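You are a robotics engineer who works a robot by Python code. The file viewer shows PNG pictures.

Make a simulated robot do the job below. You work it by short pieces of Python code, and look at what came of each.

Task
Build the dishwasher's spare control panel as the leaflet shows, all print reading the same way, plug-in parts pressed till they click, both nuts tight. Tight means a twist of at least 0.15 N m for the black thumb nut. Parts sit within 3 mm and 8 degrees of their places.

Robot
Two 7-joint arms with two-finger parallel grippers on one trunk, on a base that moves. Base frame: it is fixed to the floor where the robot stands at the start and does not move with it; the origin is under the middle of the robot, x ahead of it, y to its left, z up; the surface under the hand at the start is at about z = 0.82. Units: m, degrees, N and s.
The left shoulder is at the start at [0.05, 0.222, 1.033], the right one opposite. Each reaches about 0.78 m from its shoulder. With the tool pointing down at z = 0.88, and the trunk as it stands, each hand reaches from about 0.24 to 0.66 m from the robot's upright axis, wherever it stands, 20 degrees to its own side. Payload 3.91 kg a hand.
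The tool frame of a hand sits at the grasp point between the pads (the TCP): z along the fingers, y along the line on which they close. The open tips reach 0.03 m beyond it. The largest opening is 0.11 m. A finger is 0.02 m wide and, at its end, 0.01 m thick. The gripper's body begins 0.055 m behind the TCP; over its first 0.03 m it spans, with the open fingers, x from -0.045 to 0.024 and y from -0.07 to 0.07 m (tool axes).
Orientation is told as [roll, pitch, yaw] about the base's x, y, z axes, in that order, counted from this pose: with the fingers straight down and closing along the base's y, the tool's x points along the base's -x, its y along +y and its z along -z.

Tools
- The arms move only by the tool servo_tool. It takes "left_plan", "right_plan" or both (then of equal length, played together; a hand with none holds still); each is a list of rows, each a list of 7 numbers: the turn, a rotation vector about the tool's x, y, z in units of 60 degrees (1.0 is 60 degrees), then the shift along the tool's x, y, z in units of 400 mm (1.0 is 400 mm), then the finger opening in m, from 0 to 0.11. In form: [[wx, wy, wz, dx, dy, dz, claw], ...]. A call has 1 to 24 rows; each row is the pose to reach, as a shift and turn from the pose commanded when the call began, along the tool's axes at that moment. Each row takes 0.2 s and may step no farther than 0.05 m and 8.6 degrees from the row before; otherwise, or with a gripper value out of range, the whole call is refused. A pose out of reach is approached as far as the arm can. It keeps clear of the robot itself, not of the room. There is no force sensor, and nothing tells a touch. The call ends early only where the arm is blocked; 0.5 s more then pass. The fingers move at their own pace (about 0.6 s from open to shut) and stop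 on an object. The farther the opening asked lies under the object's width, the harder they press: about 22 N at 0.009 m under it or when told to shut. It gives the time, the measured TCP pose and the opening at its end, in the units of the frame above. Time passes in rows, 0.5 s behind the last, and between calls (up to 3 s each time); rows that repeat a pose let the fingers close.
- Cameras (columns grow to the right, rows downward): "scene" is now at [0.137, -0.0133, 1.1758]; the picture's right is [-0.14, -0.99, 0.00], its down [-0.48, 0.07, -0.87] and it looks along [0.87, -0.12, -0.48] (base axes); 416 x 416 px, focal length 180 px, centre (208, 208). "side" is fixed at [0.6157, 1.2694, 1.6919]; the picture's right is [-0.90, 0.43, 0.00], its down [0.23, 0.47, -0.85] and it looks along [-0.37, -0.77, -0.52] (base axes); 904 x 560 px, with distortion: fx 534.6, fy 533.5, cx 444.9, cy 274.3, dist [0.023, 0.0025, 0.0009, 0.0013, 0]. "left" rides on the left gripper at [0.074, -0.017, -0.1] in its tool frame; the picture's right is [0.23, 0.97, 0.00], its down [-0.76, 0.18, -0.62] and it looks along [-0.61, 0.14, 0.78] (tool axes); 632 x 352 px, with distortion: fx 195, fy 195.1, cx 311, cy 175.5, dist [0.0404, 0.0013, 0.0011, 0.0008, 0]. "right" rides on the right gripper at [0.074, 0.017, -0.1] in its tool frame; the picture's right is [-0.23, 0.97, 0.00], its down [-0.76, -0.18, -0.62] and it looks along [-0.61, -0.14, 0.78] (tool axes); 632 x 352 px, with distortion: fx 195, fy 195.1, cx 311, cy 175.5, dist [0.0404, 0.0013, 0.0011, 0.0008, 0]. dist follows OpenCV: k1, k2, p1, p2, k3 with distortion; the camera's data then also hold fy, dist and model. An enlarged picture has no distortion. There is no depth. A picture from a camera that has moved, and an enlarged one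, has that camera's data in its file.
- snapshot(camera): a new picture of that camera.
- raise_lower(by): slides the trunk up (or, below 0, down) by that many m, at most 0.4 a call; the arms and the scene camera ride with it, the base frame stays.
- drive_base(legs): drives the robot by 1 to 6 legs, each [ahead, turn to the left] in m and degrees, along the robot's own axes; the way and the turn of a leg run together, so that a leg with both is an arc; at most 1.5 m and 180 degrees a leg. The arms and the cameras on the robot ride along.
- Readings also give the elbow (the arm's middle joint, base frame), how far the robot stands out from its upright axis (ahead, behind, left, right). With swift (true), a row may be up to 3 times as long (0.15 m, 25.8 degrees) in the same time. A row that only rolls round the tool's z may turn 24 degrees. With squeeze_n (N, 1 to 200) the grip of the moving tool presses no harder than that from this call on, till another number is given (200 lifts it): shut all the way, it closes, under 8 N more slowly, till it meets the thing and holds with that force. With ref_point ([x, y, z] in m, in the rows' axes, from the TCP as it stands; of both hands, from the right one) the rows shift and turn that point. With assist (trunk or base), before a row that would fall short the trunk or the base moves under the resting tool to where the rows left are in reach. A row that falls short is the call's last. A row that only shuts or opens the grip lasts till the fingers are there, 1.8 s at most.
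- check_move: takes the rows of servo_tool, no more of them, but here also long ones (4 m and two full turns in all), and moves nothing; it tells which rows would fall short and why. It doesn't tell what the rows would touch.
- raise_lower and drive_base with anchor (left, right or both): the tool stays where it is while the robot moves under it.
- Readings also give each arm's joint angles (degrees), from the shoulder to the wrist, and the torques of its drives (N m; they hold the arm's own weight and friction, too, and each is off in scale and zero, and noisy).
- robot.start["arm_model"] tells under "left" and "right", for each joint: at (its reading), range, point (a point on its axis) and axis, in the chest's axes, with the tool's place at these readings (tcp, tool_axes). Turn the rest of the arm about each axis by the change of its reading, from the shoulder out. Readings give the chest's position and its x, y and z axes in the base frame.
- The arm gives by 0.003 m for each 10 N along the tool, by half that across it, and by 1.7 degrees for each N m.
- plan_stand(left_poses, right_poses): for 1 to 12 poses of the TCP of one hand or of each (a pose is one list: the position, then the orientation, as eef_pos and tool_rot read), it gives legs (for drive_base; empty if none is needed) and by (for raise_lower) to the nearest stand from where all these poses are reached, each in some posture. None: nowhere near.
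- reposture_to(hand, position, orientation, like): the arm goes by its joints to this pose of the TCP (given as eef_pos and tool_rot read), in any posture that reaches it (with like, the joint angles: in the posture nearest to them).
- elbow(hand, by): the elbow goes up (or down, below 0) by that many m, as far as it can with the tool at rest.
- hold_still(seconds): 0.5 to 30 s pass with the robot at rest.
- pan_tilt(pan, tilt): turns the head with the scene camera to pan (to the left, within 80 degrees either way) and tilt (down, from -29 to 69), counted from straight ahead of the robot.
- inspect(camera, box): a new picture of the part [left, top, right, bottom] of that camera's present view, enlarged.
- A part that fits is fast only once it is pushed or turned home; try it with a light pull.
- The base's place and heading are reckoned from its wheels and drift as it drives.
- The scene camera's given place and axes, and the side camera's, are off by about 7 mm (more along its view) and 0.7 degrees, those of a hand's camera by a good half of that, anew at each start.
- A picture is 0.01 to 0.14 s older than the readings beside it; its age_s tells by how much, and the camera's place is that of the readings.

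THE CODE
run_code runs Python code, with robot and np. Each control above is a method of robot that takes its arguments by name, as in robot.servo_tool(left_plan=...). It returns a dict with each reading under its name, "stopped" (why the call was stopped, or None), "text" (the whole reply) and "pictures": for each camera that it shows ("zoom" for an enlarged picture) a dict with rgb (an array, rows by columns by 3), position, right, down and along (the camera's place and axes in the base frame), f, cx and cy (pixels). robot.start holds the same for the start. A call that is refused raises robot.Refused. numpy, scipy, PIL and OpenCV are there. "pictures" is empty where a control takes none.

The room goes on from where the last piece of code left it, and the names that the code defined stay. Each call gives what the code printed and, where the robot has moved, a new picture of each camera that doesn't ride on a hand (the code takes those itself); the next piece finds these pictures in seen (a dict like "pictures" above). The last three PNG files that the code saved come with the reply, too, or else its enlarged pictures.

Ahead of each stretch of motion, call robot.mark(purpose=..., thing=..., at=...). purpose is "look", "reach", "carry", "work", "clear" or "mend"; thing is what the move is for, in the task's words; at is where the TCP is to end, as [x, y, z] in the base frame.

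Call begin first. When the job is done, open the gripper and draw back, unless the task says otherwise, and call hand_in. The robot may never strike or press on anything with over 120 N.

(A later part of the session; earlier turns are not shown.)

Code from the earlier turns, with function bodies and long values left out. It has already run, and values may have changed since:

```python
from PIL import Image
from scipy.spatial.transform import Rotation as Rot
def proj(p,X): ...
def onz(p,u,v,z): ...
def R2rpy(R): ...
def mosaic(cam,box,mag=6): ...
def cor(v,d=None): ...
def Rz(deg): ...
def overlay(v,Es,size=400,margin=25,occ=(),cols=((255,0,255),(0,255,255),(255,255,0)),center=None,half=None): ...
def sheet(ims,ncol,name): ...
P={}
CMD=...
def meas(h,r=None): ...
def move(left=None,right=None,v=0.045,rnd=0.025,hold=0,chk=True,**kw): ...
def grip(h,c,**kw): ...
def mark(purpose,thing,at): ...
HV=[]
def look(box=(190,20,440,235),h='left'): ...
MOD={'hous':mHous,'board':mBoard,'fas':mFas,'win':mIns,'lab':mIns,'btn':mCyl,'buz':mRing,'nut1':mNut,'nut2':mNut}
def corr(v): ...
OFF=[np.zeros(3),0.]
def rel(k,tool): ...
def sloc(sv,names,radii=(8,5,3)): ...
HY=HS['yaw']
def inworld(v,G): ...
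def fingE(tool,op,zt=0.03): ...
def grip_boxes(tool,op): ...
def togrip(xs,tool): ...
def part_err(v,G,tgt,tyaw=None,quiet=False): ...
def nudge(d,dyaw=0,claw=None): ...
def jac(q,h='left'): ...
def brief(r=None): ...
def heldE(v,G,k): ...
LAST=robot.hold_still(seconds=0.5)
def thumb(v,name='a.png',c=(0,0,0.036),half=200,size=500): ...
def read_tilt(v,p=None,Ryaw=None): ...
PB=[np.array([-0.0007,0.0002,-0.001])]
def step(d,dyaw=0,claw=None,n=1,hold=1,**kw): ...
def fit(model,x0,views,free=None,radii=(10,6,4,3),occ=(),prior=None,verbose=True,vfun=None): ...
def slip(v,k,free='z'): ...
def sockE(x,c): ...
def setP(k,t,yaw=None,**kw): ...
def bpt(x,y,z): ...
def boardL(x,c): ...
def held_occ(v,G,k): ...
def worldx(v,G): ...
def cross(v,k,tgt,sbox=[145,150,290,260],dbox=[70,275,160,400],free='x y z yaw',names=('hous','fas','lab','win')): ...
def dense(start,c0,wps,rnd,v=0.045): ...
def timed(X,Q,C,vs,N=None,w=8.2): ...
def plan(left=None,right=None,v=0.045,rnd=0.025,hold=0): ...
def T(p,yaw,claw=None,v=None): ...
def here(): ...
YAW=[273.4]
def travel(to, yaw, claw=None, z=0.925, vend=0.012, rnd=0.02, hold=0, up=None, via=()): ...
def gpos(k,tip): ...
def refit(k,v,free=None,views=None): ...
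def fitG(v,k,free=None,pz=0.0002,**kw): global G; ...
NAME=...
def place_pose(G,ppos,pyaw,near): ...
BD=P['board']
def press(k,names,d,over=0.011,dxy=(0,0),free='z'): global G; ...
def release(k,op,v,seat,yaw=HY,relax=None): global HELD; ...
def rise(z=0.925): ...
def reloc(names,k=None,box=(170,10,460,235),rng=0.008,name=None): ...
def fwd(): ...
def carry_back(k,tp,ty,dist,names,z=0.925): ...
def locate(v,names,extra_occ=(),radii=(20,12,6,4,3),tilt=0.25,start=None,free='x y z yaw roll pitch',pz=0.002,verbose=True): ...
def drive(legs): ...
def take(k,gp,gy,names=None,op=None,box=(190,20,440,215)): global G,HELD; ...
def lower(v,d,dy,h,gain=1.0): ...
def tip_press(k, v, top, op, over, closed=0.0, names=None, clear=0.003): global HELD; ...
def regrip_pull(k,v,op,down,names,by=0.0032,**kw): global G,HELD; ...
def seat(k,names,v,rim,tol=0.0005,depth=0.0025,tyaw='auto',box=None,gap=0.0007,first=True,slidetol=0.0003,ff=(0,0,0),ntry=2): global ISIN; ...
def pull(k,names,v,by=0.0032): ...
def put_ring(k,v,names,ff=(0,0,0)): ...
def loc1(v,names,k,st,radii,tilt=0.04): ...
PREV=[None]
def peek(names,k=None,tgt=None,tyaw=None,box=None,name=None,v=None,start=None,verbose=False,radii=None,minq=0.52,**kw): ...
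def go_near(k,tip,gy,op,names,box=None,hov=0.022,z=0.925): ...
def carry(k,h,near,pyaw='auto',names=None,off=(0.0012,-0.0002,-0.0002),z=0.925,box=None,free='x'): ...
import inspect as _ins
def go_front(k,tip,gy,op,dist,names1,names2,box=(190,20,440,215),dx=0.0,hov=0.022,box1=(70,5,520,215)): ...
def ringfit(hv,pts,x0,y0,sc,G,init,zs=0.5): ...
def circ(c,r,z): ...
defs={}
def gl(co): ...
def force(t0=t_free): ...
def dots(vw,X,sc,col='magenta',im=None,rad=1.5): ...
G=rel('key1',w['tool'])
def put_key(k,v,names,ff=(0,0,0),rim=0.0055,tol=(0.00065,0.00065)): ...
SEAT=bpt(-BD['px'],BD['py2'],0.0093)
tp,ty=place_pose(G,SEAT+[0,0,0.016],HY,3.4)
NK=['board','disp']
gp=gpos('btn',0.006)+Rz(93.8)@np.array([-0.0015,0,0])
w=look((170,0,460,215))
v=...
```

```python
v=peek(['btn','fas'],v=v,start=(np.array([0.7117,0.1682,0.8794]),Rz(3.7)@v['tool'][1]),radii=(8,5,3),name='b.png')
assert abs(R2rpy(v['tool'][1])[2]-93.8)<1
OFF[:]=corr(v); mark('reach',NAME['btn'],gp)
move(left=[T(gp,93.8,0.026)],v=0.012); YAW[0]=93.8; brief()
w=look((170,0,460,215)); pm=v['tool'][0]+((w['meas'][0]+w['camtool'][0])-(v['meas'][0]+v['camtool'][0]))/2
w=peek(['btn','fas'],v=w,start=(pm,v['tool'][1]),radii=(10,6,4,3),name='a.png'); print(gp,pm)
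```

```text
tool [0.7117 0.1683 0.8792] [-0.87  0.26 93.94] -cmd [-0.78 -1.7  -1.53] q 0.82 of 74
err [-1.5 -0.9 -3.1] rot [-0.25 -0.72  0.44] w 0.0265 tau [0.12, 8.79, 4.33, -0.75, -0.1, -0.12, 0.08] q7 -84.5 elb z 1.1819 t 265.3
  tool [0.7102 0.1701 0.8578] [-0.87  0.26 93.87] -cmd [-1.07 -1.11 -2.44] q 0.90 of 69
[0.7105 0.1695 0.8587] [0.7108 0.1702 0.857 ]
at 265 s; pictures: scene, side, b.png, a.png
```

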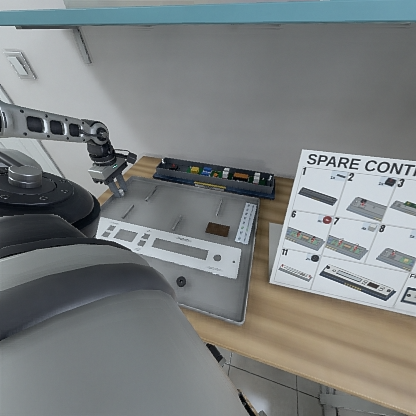

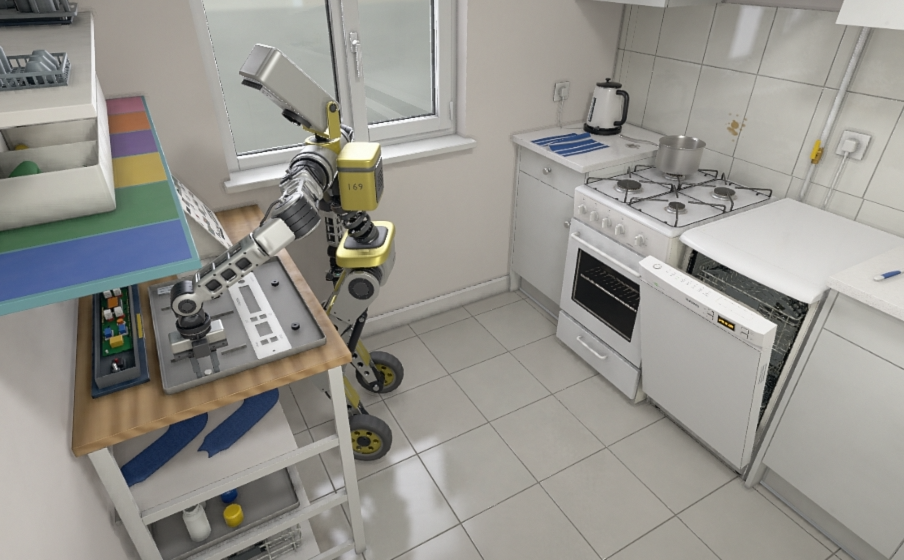

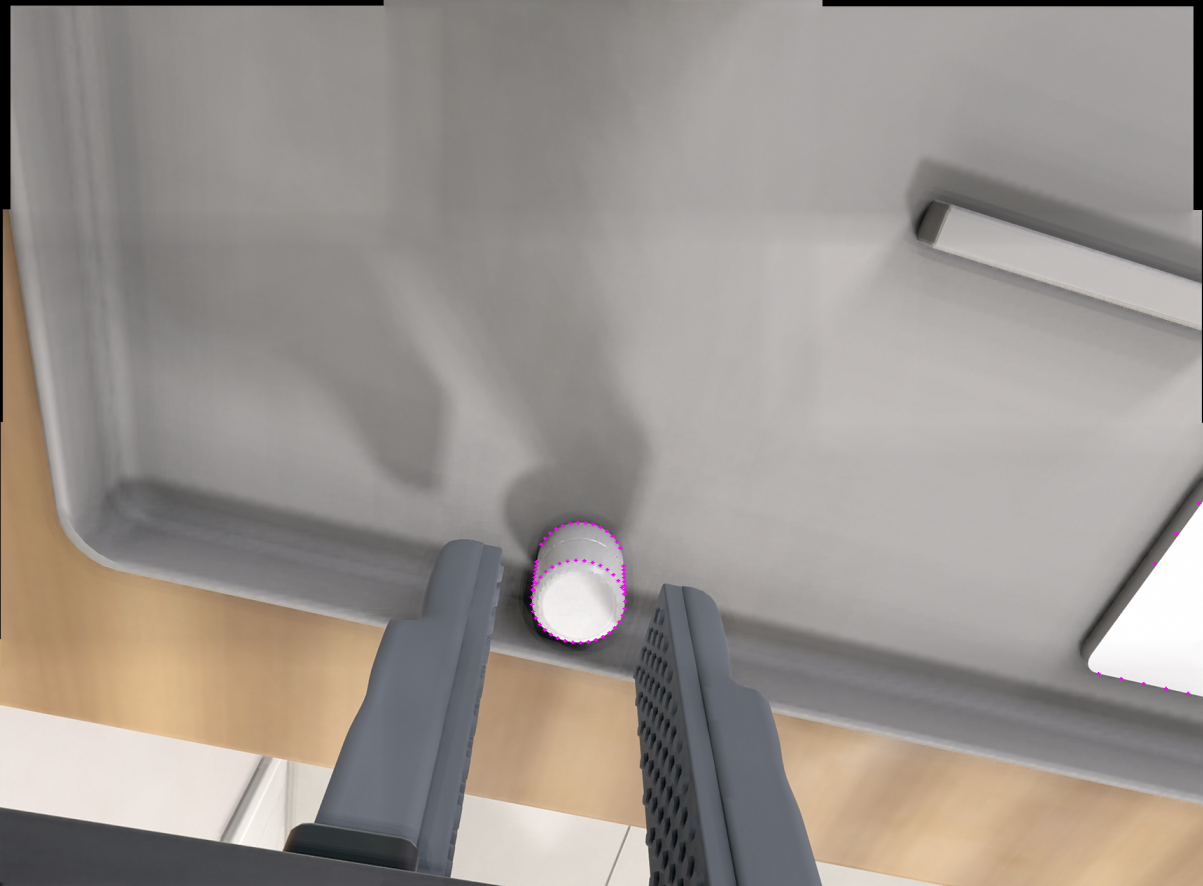

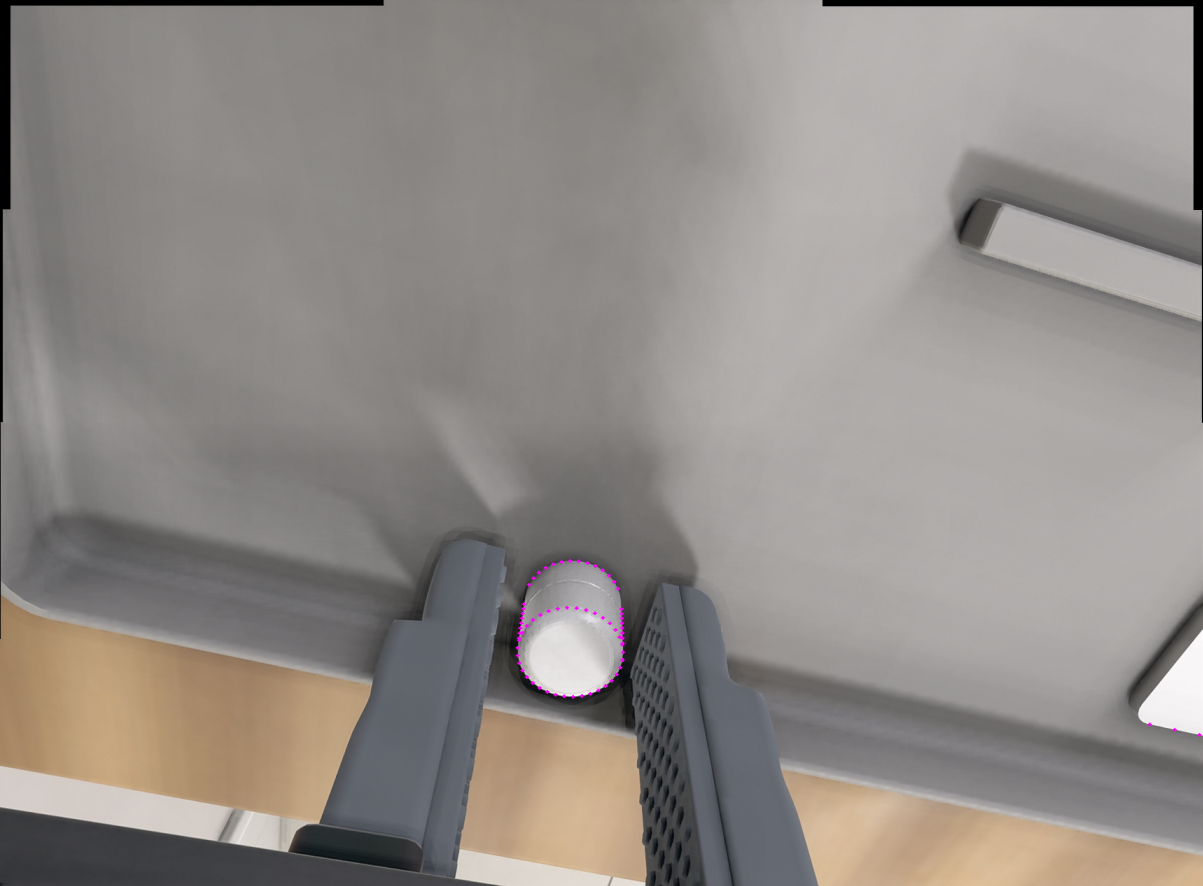

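```python
grip('left',0.0); brief(); HELD={'btn'}
G=rel('btn',w['tool']); G['y']=0.; print(G)
assert 0.016<LAST['left_grip_width']<0.019
SEAT=np.array([P['switch']['x'],P['switch']['y'],P['switch']['z']+0.015])
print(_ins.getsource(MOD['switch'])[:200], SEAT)
tp,ty=place_pose(G,SEAT+[0,0,0.036],None,93.4); OFF[:]=[np.array([0.0008,0,0.001]),0.]; print(tp)
mark('carry',NAME['btn'],tp); travel(tp,ty,hold=1,z=0.925); brief()
v=look((170,10,460,235)); fitG(v,'btn','x y',radii=(8,5,3))
v,d,dy=peek(['hous','switch','board','relA','relB'],'btn',SEAT,None,v=v,name='b.png')
```

```text
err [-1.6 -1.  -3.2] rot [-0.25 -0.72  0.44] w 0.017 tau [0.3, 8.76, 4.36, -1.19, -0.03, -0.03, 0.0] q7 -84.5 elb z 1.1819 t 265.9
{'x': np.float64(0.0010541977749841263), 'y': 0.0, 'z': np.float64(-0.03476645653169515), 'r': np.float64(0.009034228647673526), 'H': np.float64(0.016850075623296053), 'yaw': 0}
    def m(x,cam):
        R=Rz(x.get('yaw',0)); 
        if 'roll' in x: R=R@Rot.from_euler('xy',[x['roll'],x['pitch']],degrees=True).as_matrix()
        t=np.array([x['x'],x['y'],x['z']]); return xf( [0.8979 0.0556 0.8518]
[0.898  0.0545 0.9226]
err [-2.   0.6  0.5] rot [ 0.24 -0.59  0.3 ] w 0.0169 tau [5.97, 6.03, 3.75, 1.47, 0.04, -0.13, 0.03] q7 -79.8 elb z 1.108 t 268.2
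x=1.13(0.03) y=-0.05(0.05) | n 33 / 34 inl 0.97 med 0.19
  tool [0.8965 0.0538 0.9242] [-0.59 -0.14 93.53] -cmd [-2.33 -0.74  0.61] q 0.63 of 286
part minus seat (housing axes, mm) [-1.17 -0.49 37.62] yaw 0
at 268 s; pictures: scene, side, b.png
```

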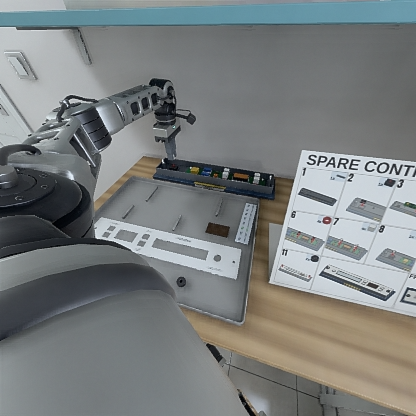

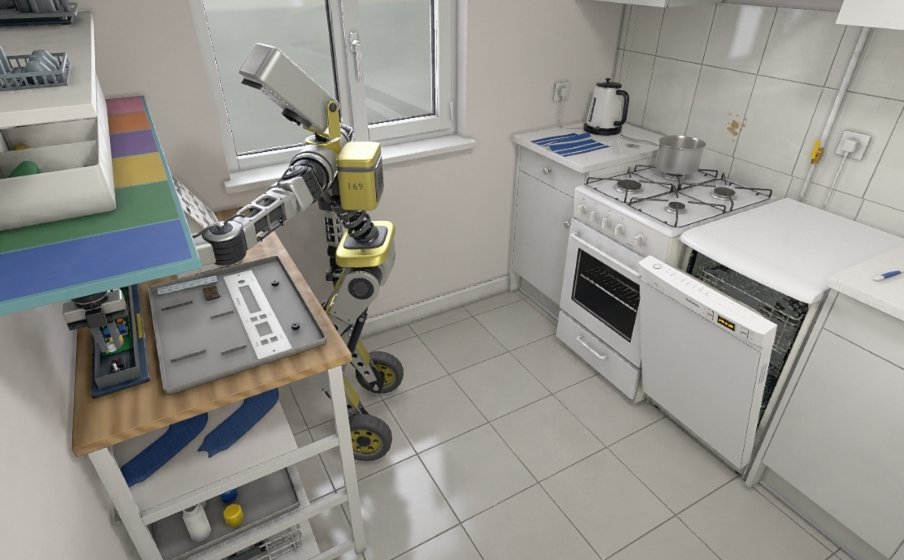

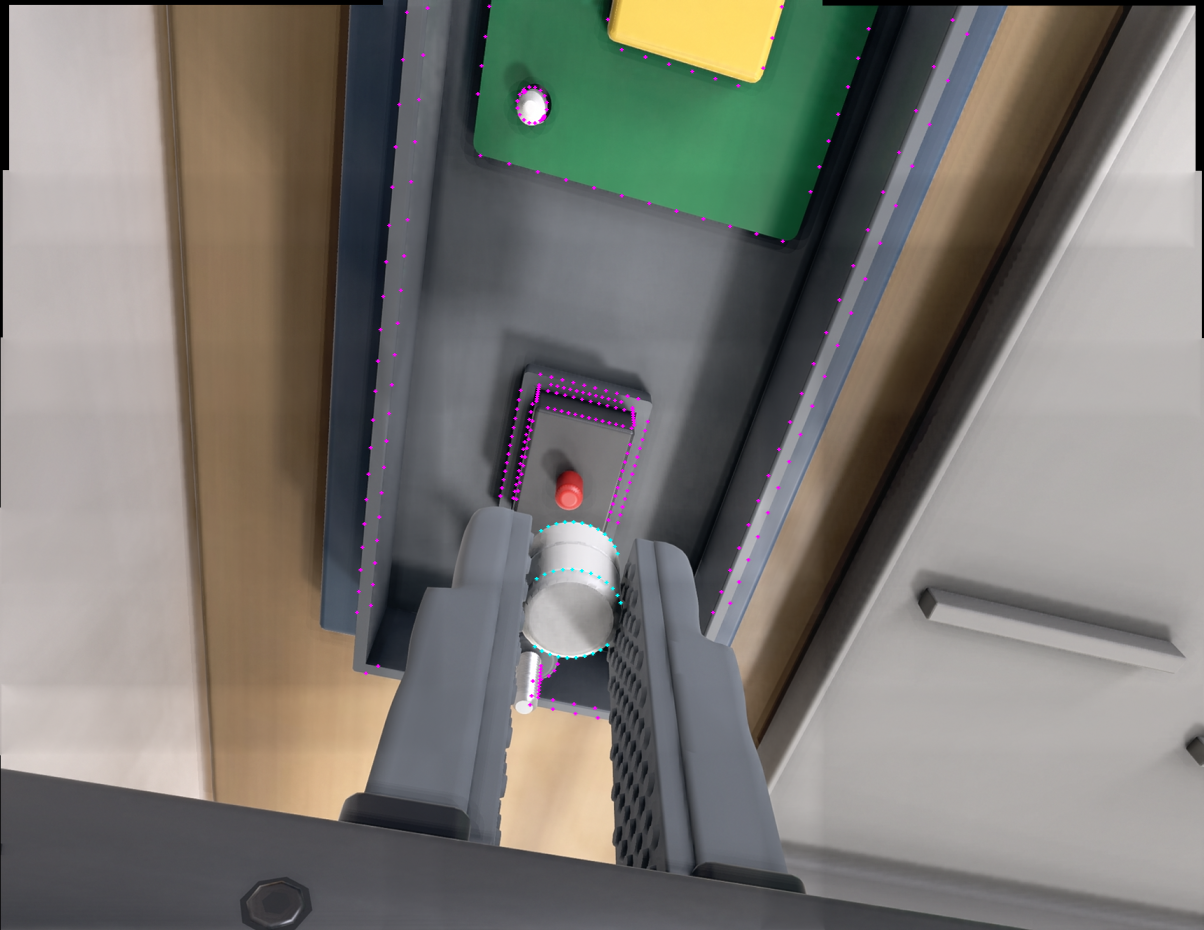

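```python
v=peek(['hous'],'btn',v=dict(v),start=v['tool'],radii=(6,4,3)); part_err(v,G,SEAT)
PL=fit(MOD['btn'],dict(x=SEAT[0],y=SEAT[1],z=SEAT[2],r=0.003,H=0.007),[v],free='x y r H',radii=(6,4,3,2))
sw=fit(MOD['switch'],P['switch'],[v],free='x y H',radii=(6,4,3),occ=held_occ(v,G,'btn')+grip_boxes(v['tool'],v['open']))
print(Rz(-HY)@(np.array([PL['x'],PL['y'],PL['z']])-SEAT)*1000, Rz(-HY)@(np.array([sw['x'],sw['y'],0])-SEAT*[1,1,0])*1000)
s2=cor(mosaic('side',[85,320,150,395]))
s2=sloc(s2,['hous','board','switch'],radii=(6,4,3))
xw=worldx(v,G)
sheet([overlay(v,MOD['btn'](PL,v['position']),600,60),overlay(s2,np.r_[MOD['btn'](PL,s2['position']),MOD['btn'](xw,s2['position'])],600,40)],2,'c.png')
```

```text
tool [0.8964 0.0538 0.9242] [-0.6  -0.14 93.5 ] -cmd [-2.34 -0.77  0.61] q 0.84 of 176
part minus seat (housing axes, mm) [-1.17 -0.52 37.62] yaw 0
x=897.80(0.03) y=56.05(0.07) r=2.95(0.03) H=7.35(0.17) | n 67 / 67 inl 0.99 med 0.18
x=898.52(0.04) y=55.41(0.12) H=17.08(0.33) | n 45 / 59 inl 0.87 med 0.41
[-0.0959  0.4563  0.    ] [ 0.582  -0.2196  0.    ]
x=-0.10(1.08) y=-1.92(0.67) z=1.06(1.23) yaw=0.00(0.02) roll=0.07(0.03) pitch=-0.02(0.08) | n 701 / 841 inl 0.79 med 0.37
at 268 s; pictures: a.png, c.png
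```

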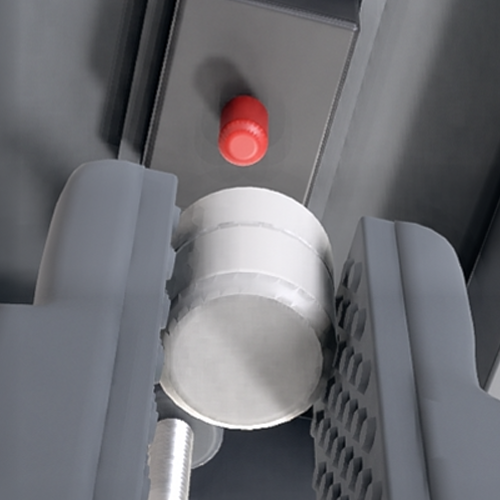

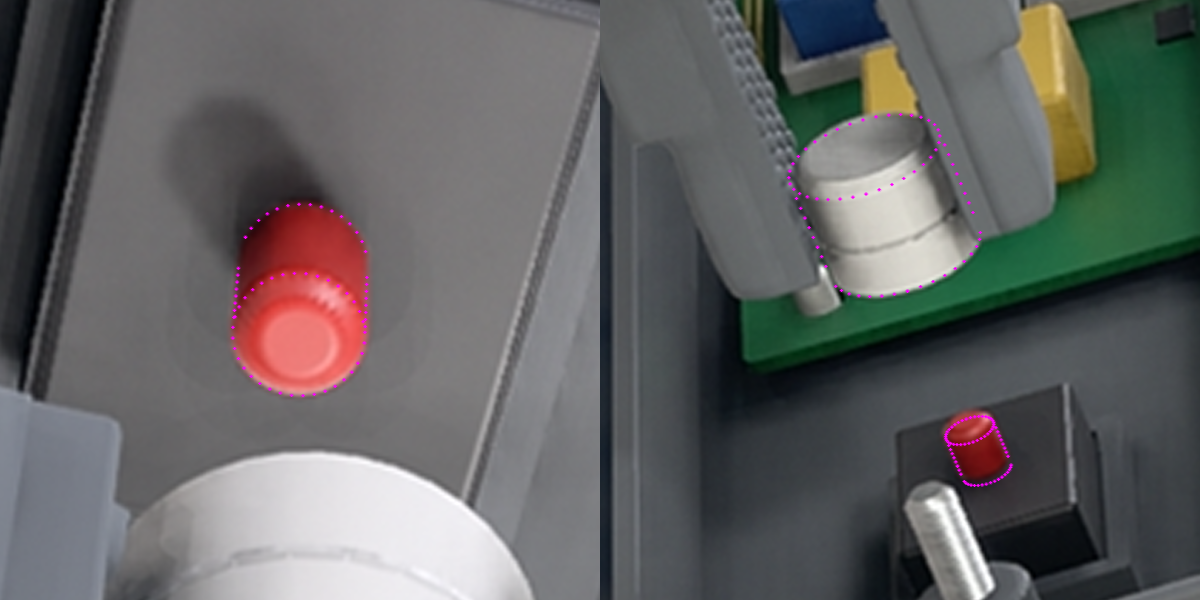

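```python
SEAT=np.array([0.8978,0.0558,0.8522]); NS=['hous','switch']
BOXH=(200,20,430,235)
v,d,dy=seat('btn',NS,v,0.0085,tol=0.0009,depth=0.004,ntry=1,ff=(0,0,0))
```

```text
err [-1.9 -0.1 -0.6] rot [ 0.14 -0.59  0.3 ] w 0.0169 tau [6.17, 6.1, 3.74, 0.82, -0.06, -0.1, 0.05] q7 -80.7 elb z 1.0981 t 269.8
  tool [0.8983 0.0544 0.8952] [-0.55 -0.09 93.51] -cmd [-1.48 -0.93 -0.35] q 0.73 of 209
part minus seat (housing axes, mm) [ 0.81 -0.23  8.23] yaw 0
err [-2.1 -0.1 -0.7] rot [ 0.14 -0.59  0.3 ] w 0.0169 tau [6.13, 6.14, 3.8, 0.5, -0.01, -0.21, -0.03] q7 -80.8 elb z 1.1006 t 270.5
  tool [0.8982 0.0544 0.8915] [-0.5  -0.12 93.51] -cmd [-1.64 -0.93 -0.31] q 0.73 of 205
part minus seat (housing axes, mm) [ 0.63 -0.21  4.54] yaw 0
IN
at 271 s; pictures: scene, side, a.png
```

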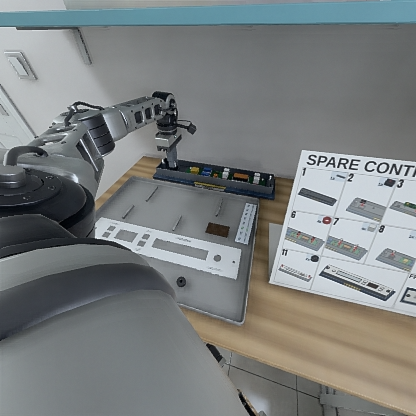

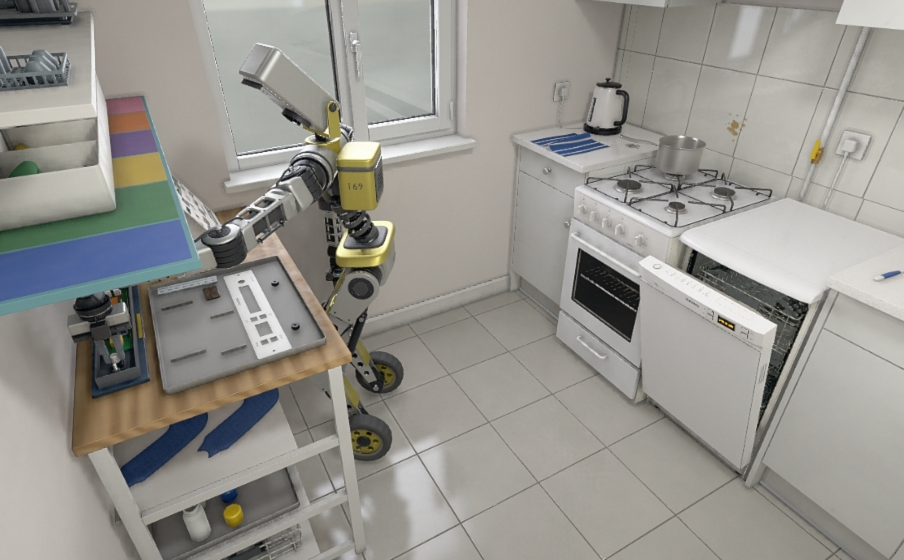

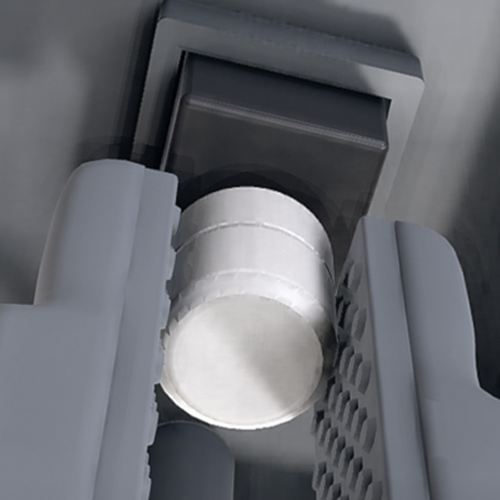

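```python
step([-0.0004,0,-d[2]-0.002],n=2); brief(); t_free=np.array([6.13,6.14,3.8,0.7,-0.01,-0.15,0.0])
v=look(BOXH); slip(v,'btn'); v,d,dy=peek(NS,'btn',SEAT,None,v=v)
print(force(t_free))
```

```text
err [-1.9  0.3  3.9] rot [ 0.15 -0.69  0.4 ] w 0.0169 tau [4.07, 5.1, 2.35, 0.83, 0.1, -0.26, 0.1] q7 -80.9 elb z 1.0974 t 271.5
in-hand change mm {'z': np.float64(-0.05)}
  tool [0.8982 0.0545 0.8893] [-0.67 -0.06 93.55] -cmd [-1.24 -0.86  4.01] q 0.73 of 200
part minus seat (housing axes, mm) [ 0.74 -0.17  2.32] yaw 0
[ 0.  -0.4 -5.8]
at 271 s; pictures: scene, side, a.png
```

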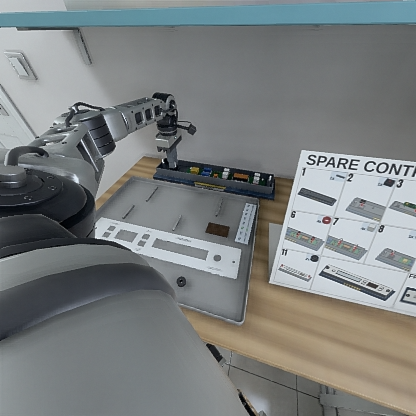

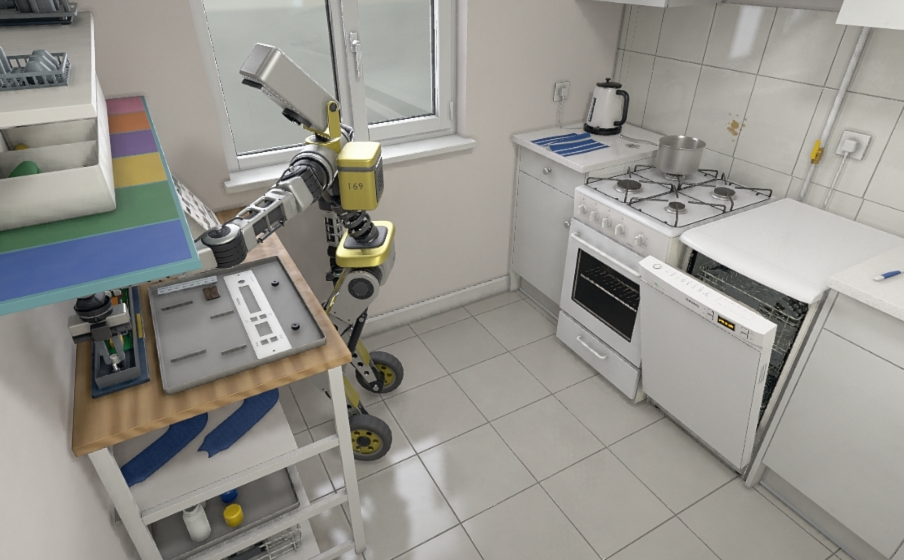

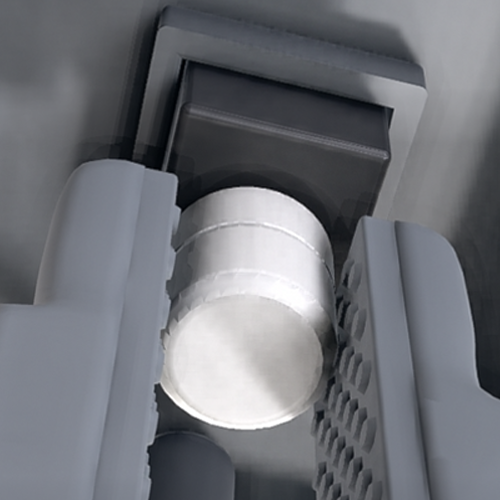

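```python
zb=SEAT[2]+d[2]; btop=zb+0.0169
step([0,0,0.0035],n=1,hold=0); grip('left',0.023); setP('btn',np.array([SEAT[0],SEAT[1],zb]),None); HELD=set()
mark('work',NAME['btn'],[SEAT[0],SEAT[1],btop+0.03])
step([0,0.001,btop+0.0305+0.003-(v['tool'][0][2]-0.0005)],n=2,hold=0); grip('left',0.0)
step([0,0,-0.003-0.014],n=4); brief(); print(force(t_free))
v=peek(NS+['btn']); print('top',v['tool'][0][2]-0.0305,btop)
```

```text
err [-1.5  0.5 16.2] rot [-0.31 -1.32  0.41] w 0.0002 tau [-1.32, -1.13, -1.66, 0.19, 0.35, -0.03, 0.06] q7 -81.0 elb z 1.1016 t 274.9
[  4.6  -2.3 -25.2]
  tool [0.898  0.0558 0.9037] [-1.3   0.38 93.7 ] -cmd [-1.44 -0.58 15.79] q 0.73 of 223
top 0.8732018128492369 0.8714167658018548
at 275 s; pictures: scene, side, a.png
```

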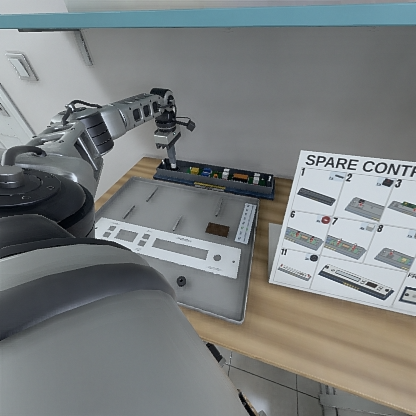

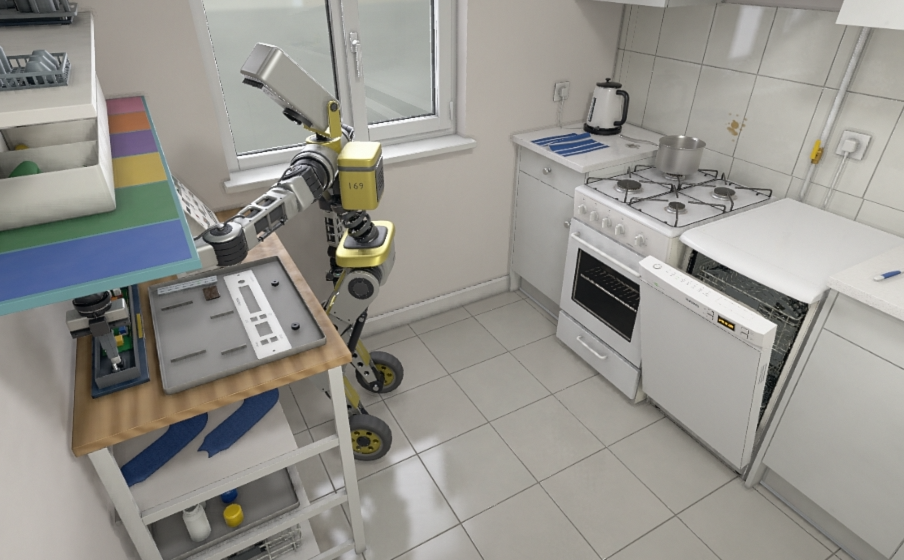

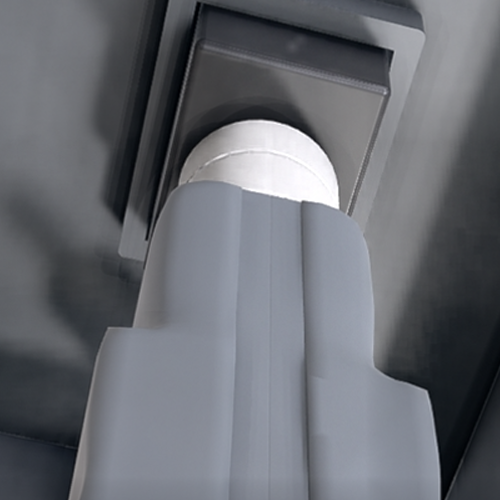

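```python
s2=cor(mosaic('side',[85,320,150,395])); s2=sloc(s2,['hous','board','switch'],radii=(6,4,3))
xs=fit(MOD['btn'],dict(P['btn']),[s2,v],free='x y z',radii=(5,3,2),occ=grip_boxes(v['tool'],v['open']))
c=proj(s2,np.array([SEAT]))[0]; cr=s2['rgb'][int(c[1])-75:int(c[1])+45,int(c[0])-60:int(c[0])+60]
Image.fromarray(cr).resize((960,960),Image.BICUBIC).save('c.png')
```

```text
x=-1.55(1.16) y=-1.31(0.73) z=2.24(1.31) yaw=0.03(0.02) roll=0.10(0.04) pitch=-0.06(0.08) | n 627 / 831 inl 0.78 med 0.39
x=898.22(0.05) y=55.77(0.06) z=854.37(0.11) | n 52 / 52 inl 0.96 med 0.12
at 275 s; pictures: c.png
```

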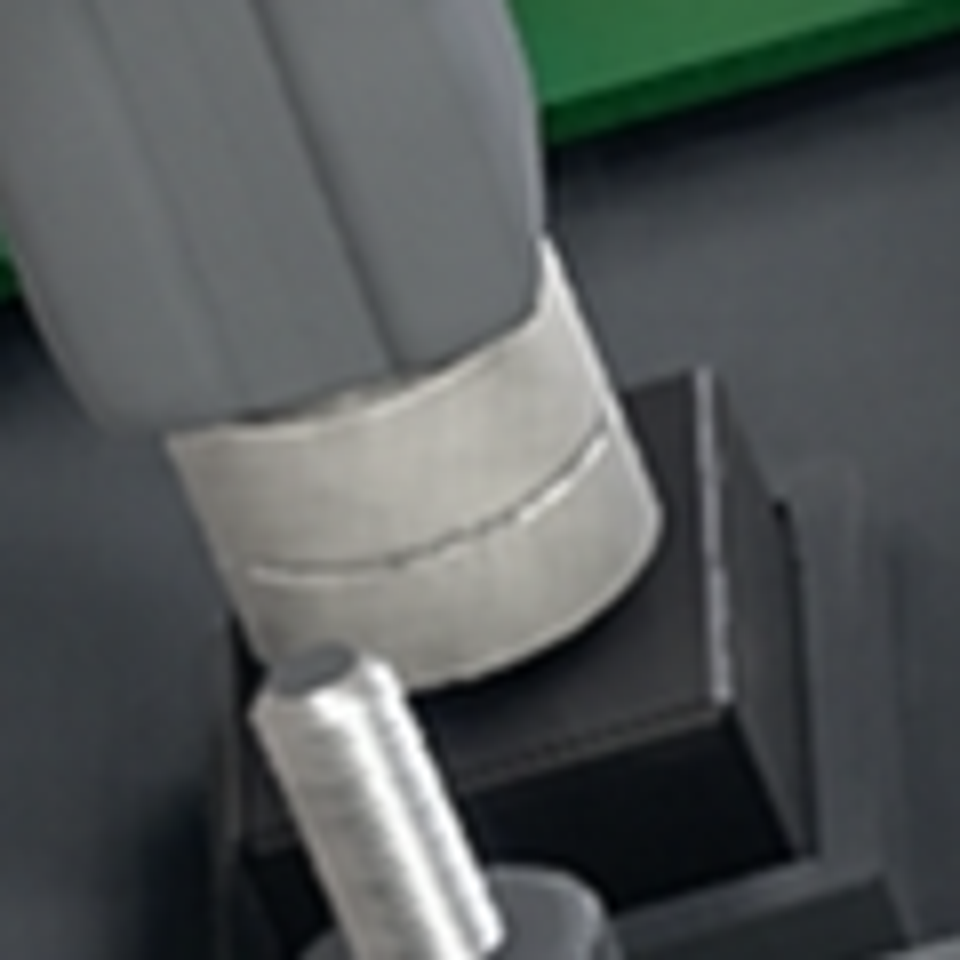

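```python
P['btn'].update(x=xs['x'],y=xs['y'],z=xs['z'])
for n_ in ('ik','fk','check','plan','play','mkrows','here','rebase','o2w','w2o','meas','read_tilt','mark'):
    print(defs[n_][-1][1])
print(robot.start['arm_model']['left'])
```

```text
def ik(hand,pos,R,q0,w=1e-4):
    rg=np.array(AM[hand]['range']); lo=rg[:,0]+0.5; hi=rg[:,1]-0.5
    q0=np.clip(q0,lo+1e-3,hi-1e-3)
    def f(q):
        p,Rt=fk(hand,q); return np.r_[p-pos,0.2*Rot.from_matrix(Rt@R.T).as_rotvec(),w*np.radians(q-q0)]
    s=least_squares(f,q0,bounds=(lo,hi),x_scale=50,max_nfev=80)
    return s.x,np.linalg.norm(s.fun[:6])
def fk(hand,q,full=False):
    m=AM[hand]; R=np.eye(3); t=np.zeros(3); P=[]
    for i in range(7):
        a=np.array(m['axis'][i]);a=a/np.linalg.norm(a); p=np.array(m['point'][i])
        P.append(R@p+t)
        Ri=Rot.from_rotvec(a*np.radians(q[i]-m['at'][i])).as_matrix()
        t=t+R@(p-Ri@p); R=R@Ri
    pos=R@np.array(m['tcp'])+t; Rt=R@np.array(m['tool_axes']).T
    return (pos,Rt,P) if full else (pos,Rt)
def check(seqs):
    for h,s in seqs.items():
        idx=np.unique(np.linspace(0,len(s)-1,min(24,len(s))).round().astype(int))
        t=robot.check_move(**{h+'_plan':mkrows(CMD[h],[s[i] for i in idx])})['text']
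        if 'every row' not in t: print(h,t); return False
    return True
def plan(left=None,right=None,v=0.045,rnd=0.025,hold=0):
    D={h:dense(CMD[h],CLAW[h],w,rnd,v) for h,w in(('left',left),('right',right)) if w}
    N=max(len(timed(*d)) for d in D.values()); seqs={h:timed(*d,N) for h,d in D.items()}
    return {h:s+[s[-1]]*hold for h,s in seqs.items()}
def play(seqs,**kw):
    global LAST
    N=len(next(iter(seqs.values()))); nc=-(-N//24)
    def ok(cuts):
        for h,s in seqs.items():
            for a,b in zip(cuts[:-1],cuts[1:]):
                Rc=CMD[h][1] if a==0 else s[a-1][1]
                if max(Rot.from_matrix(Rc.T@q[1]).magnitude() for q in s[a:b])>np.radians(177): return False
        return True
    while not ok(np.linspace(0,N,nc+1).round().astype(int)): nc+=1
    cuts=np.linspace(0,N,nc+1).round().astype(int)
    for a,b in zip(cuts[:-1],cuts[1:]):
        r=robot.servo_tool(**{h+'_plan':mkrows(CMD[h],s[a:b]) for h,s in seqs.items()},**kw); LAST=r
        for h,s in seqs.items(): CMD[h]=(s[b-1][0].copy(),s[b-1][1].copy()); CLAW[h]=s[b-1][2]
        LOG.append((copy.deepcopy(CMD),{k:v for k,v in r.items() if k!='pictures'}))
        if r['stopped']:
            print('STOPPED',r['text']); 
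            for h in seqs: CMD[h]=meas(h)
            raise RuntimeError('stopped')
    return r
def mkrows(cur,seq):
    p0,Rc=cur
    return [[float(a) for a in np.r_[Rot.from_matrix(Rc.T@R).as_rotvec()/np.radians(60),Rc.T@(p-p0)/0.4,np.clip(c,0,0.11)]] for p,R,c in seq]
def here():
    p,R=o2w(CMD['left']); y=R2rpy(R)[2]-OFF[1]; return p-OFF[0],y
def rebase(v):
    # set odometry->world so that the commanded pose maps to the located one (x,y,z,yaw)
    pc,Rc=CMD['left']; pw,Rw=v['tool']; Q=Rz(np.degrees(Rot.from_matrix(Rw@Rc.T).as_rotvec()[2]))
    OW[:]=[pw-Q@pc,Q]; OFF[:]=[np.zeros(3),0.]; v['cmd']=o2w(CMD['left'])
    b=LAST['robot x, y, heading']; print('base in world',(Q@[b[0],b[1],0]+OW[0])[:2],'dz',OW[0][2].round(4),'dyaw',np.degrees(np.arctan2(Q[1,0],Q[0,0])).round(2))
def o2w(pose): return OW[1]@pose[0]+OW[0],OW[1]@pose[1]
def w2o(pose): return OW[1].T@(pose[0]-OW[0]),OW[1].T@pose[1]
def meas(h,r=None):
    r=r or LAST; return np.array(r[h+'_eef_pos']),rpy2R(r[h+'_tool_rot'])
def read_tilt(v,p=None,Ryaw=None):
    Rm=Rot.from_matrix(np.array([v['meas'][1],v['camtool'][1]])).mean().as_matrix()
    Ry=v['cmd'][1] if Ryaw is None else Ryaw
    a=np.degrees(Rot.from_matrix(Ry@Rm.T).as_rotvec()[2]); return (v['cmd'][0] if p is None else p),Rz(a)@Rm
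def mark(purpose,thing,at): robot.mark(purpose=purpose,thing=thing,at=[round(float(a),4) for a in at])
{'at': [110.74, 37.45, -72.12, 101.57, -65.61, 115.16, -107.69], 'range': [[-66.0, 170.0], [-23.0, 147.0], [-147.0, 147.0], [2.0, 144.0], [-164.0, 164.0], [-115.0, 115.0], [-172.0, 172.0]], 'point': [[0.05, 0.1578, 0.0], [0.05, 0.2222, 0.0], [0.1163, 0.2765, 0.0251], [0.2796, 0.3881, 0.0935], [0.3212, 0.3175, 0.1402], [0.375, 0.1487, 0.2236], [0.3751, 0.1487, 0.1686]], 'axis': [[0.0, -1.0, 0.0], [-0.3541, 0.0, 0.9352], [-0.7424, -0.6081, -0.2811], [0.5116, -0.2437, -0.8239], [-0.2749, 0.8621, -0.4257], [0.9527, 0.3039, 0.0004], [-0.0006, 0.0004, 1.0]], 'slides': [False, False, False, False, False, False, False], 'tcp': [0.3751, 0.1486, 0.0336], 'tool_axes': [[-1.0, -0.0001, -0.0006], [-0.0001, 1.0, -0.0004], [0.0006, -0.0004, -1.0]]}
at 275 s; pictures: none, as the robot has not moved
```

```python
vk=[a for a in HV if np.linalg.norm(a['tool'][0]-[0.686,-0.0322,0.8777])<0.002][-1]
for p_ in [(540,73),(574,100),(370,430),(397,445)]: print(onz(vk,p_[0]/.7,p_[1]/.7,0.8297), onz(vk,p_[0]/.7,p_[1]/.7,0.8227))
F=P['fas']; Rf=Rz(F['yaw']-180); cf=np.array([F['x'],F['y'],0])
for p_ in [(540,73),(574,100)]: print('in plate axes',Rf.T@(onz(vk,p_[0]/.7,p_[1]/.7,0.8297)-cf))
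print(LAST['left_joint angles'],[k for k in LAST if k!='pictures'])
```

```text
[ 0.6269 -0.0817  0.8297] [ 0.6271 -0.082   0.8227]
[ 0.6265 -0.076   0.8297] [ 0.6267 -0.0761  0.8227]
[ 0.6864 -0.0775  0.8297] [ 0.6894 -0.0776  0.8227]
[ 0.6858 -0.0724  0.8297] [ 0.6889 -0.0722  0.8227]
in plate axes [ 0.0528 -0.0217  0.8297]
in plate axes [ 0.0528 -0.016   0.8297]
[67.4, 71.5, -64.3, 49.4, -97.8, 87.4, -81.0] ['stopped', 'text', 't', 'left_eef_pos', 'left_tool_rot', 'left_grip_width', 'left_joint angles', 'left_joint torques', 'left_elbow', 'right_eef_pos', 'right_tool_rot', 'right_grip_width', 'right_joint angles', 'right_joint torques', 'right_elbow', "left joints allow a turn about the tool's z of", 'trunk travel left (down, up)', 'robot x, y, heading', 'stands out', 'chest position', 'chest axes', 'head pan, tilt']
at 275 s; pictures: none, as the robot has not moved
```

```python
def relevel(gain=1.0):
    # book the measured tilt into the commanded pose, so that the next move levels the hand
    p,Rc=CMD['left']; e=Rot.from_matrix(meas('left')[1]@Rc.T).as_rotvec(); e[2]=0; print('tilt booked',np.degrees(e).round(2))
    CMD['left']=(p,Rot.from_rotvec(e*gain).as_matrix()@Rc)
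mark('clear',NAME['btn'],[0.898,0.056,0.93]); OFF[:]=[np.zeros(3),0.]
p_,_=here(); move(left=[T([p_[0],p_[1],0.93],YAW[0])],v=0.02); brief()
gp=np.array([F['x'],F['y'],0.8227+0.0305])+Rf@np.array([0,0.001,0]); mark('reach',NAME['fas'],gp+[0,0,0.02])
drive([[-0.07,0]]); v=reloc(['hous','board','relA','relB','btn','switch'],box=(40,5,430,235),rng=0.009,name='b.png'); PREV[0]=None
relevel()
travel(gp+[0,0,0.02],94.3,0.097,z=0.93); brief()
v=look((100,0,530,235)); print(v['meas'][0],v['camtool'][0],v['cmd'][0],PB)
try: v=peek(['fas','nut2'],v=v,name='a.png')
except RuntimeError as e: print(e)
```

```text
err [-0.8  1.5  0.7] rot [-0.06 -0.61  0.3 ] w 0.0002 tau [6.19, 5.71, 3.84, 1.16, 0.0, -0.04, 0.06] q7 -80.7 elb z 1.1063 t 275.9
base [0.1658, -0.257, -28.3] chest [0.1671, -0.2596, 1.1356]
coarse 93.18859034432843 (np.float64(-6.938893903907228e-18), np.float64(-0.0020000000000000052), 0.7)
x=0.19(0.05) y=0.88(0.07) z=-0.40(0.09) yaw=-0.87(0.03) roll=-0.03(0.04) pitch=-0.06(0.04) | n 320 / 352 inl 0.83 med 0.51
  tool [0.8366 0.0895 0.9298] [-0.66  0.18 93.43] -cmd [ 0.19 -1.12 -0.4 ] good 257/352
base in world [ 0.1684 -0.261 ] dz -0.0008 dyaw -0.46
tilt booked [-0.06 -0.61  0.  ]
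err [ 2.3 -0.6 -0.3] rot [ 0.01 -0.1  -0.16] w 0.0968 tau [2.51, 5.72, 3.85, 0.64, -0.1, 0.08, 0.08] q7 -19.6 elb z 1.1539 t 280.8
[ 0.5748 -0.0637  0.8729] [ 0.5735 -0.0623  0.8732] [ 0.5725 -0.0631  0.8732] [array([-0.0005, -0.0004, -0.0004])]
  tool [ 0.5737 -0.0638  0.8727] [-0.12  0.04 94.32] -cmd [ 1.22 -0.76 -0.48] q 0.75 of 226
at 281 s; pictures: scene, side, b.png, a.png
```

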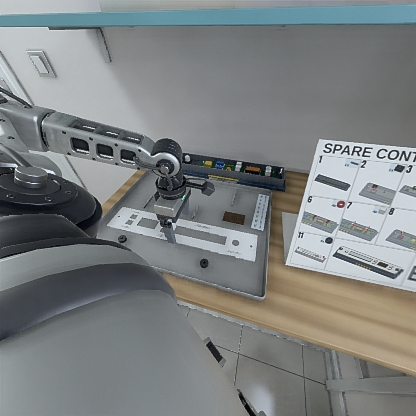

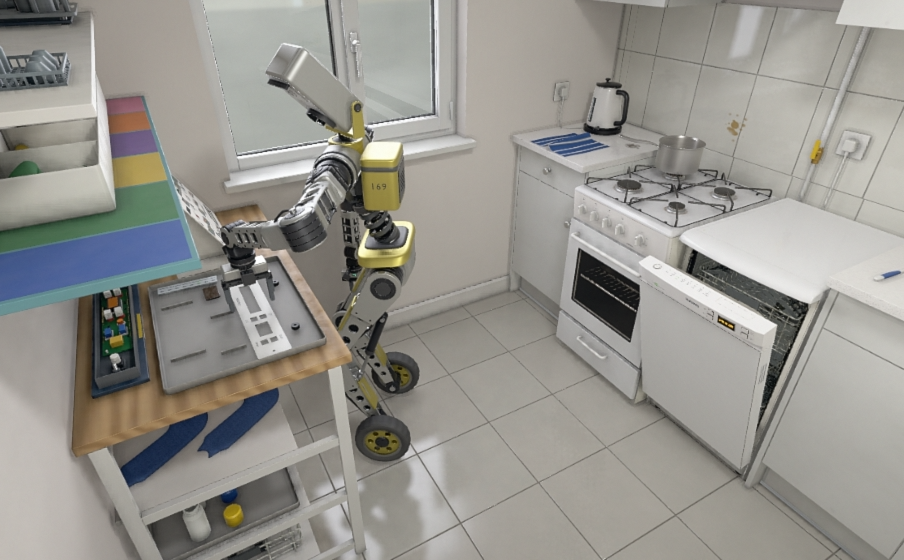

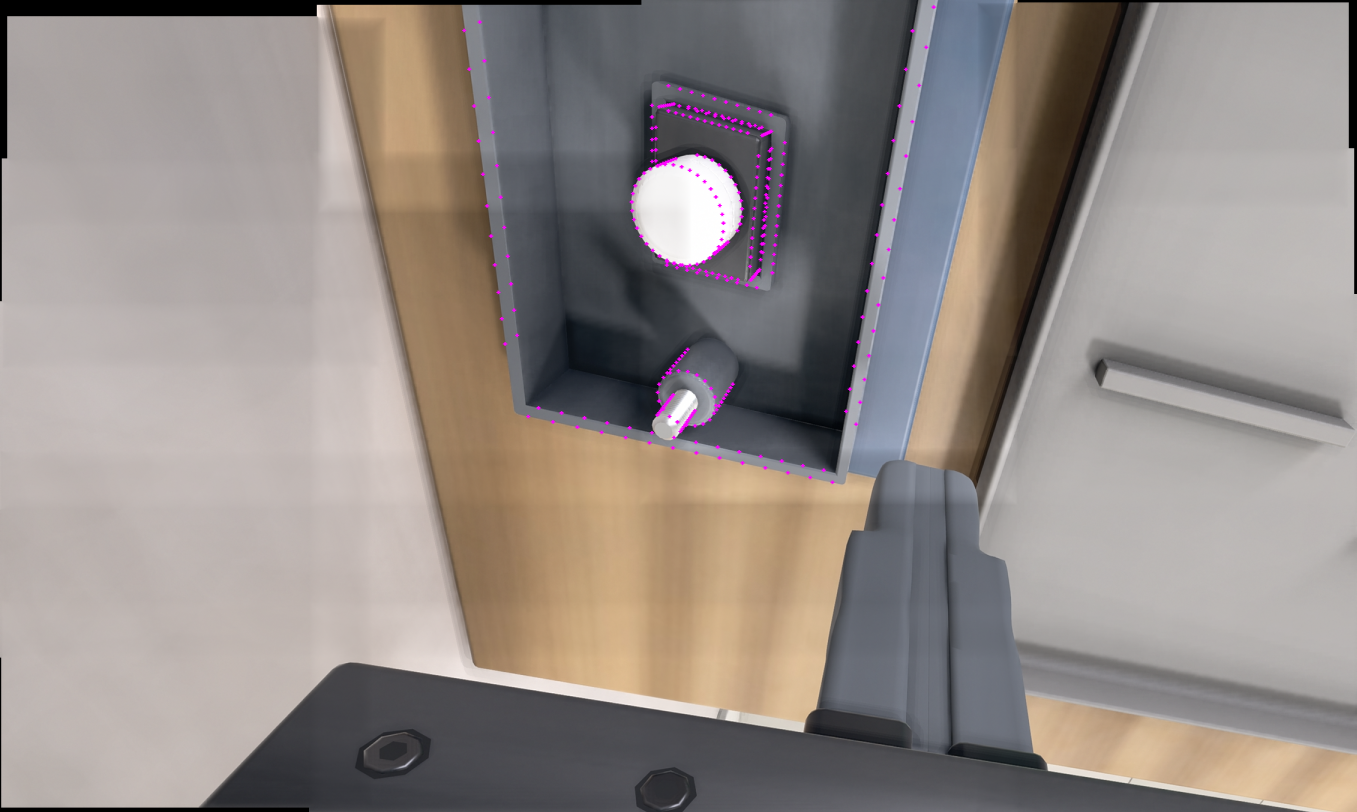

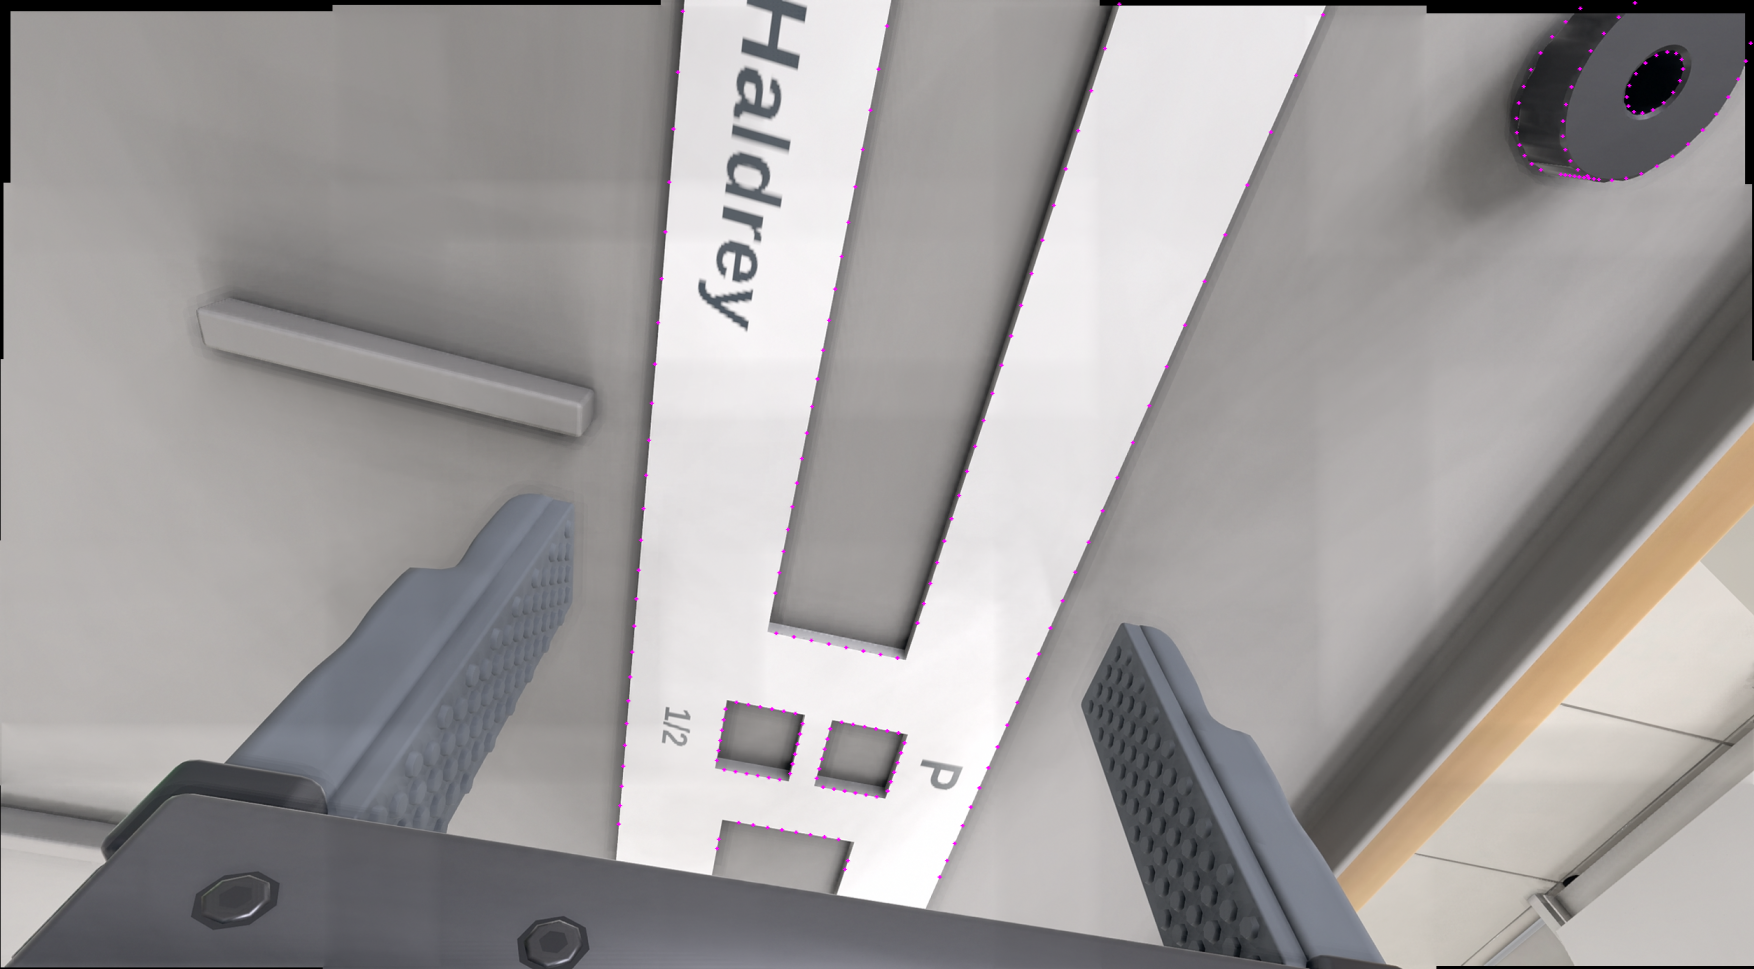

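```python
for p_ in [(581,437),(205,345)]:
    for z_ in (0.8297,0.8227): print(Rf.T@(onz(v,p_[0]/.7,p_[1]/.7,z_)-cf))
OFF[:]=corr(v); mark('reach',NAME['fas'],gp)
move(left=[T(gp+[0,0,-0.0004],94.34,0.094)],v=0.010); YAW[0]=94.34; brief()
v=peek(['fas'],box=(100,0,530,235),name='a.png'); print(gp)
```

```text
[ 0.053  -0.0157  0.8297]
[ 0.0548 -0.0128  0.8227]
[ 0.1129 -0.0166  0.8297]
[ 0.1176 -0.0137  0.8227]
err [-0.9 -0.6  0.3] rot [ 0.1   0.01 -0.08] w 0.0938 tau [2.16, 6.09, 3.69, 1.12, -0.1, -0.06, -0.02] q7 -18.5 elb z 1.1526 t 282.0
  tool [ 0.5718 -0.0632  0.8533] [-0.   -0.   94.36] -cmd [ 0.44 -0.89 -0.03] q 0.90 of 142
[ 0.5725 -0.0631  0.8532]
at 282 s; pictures: scene, side, a.png
```

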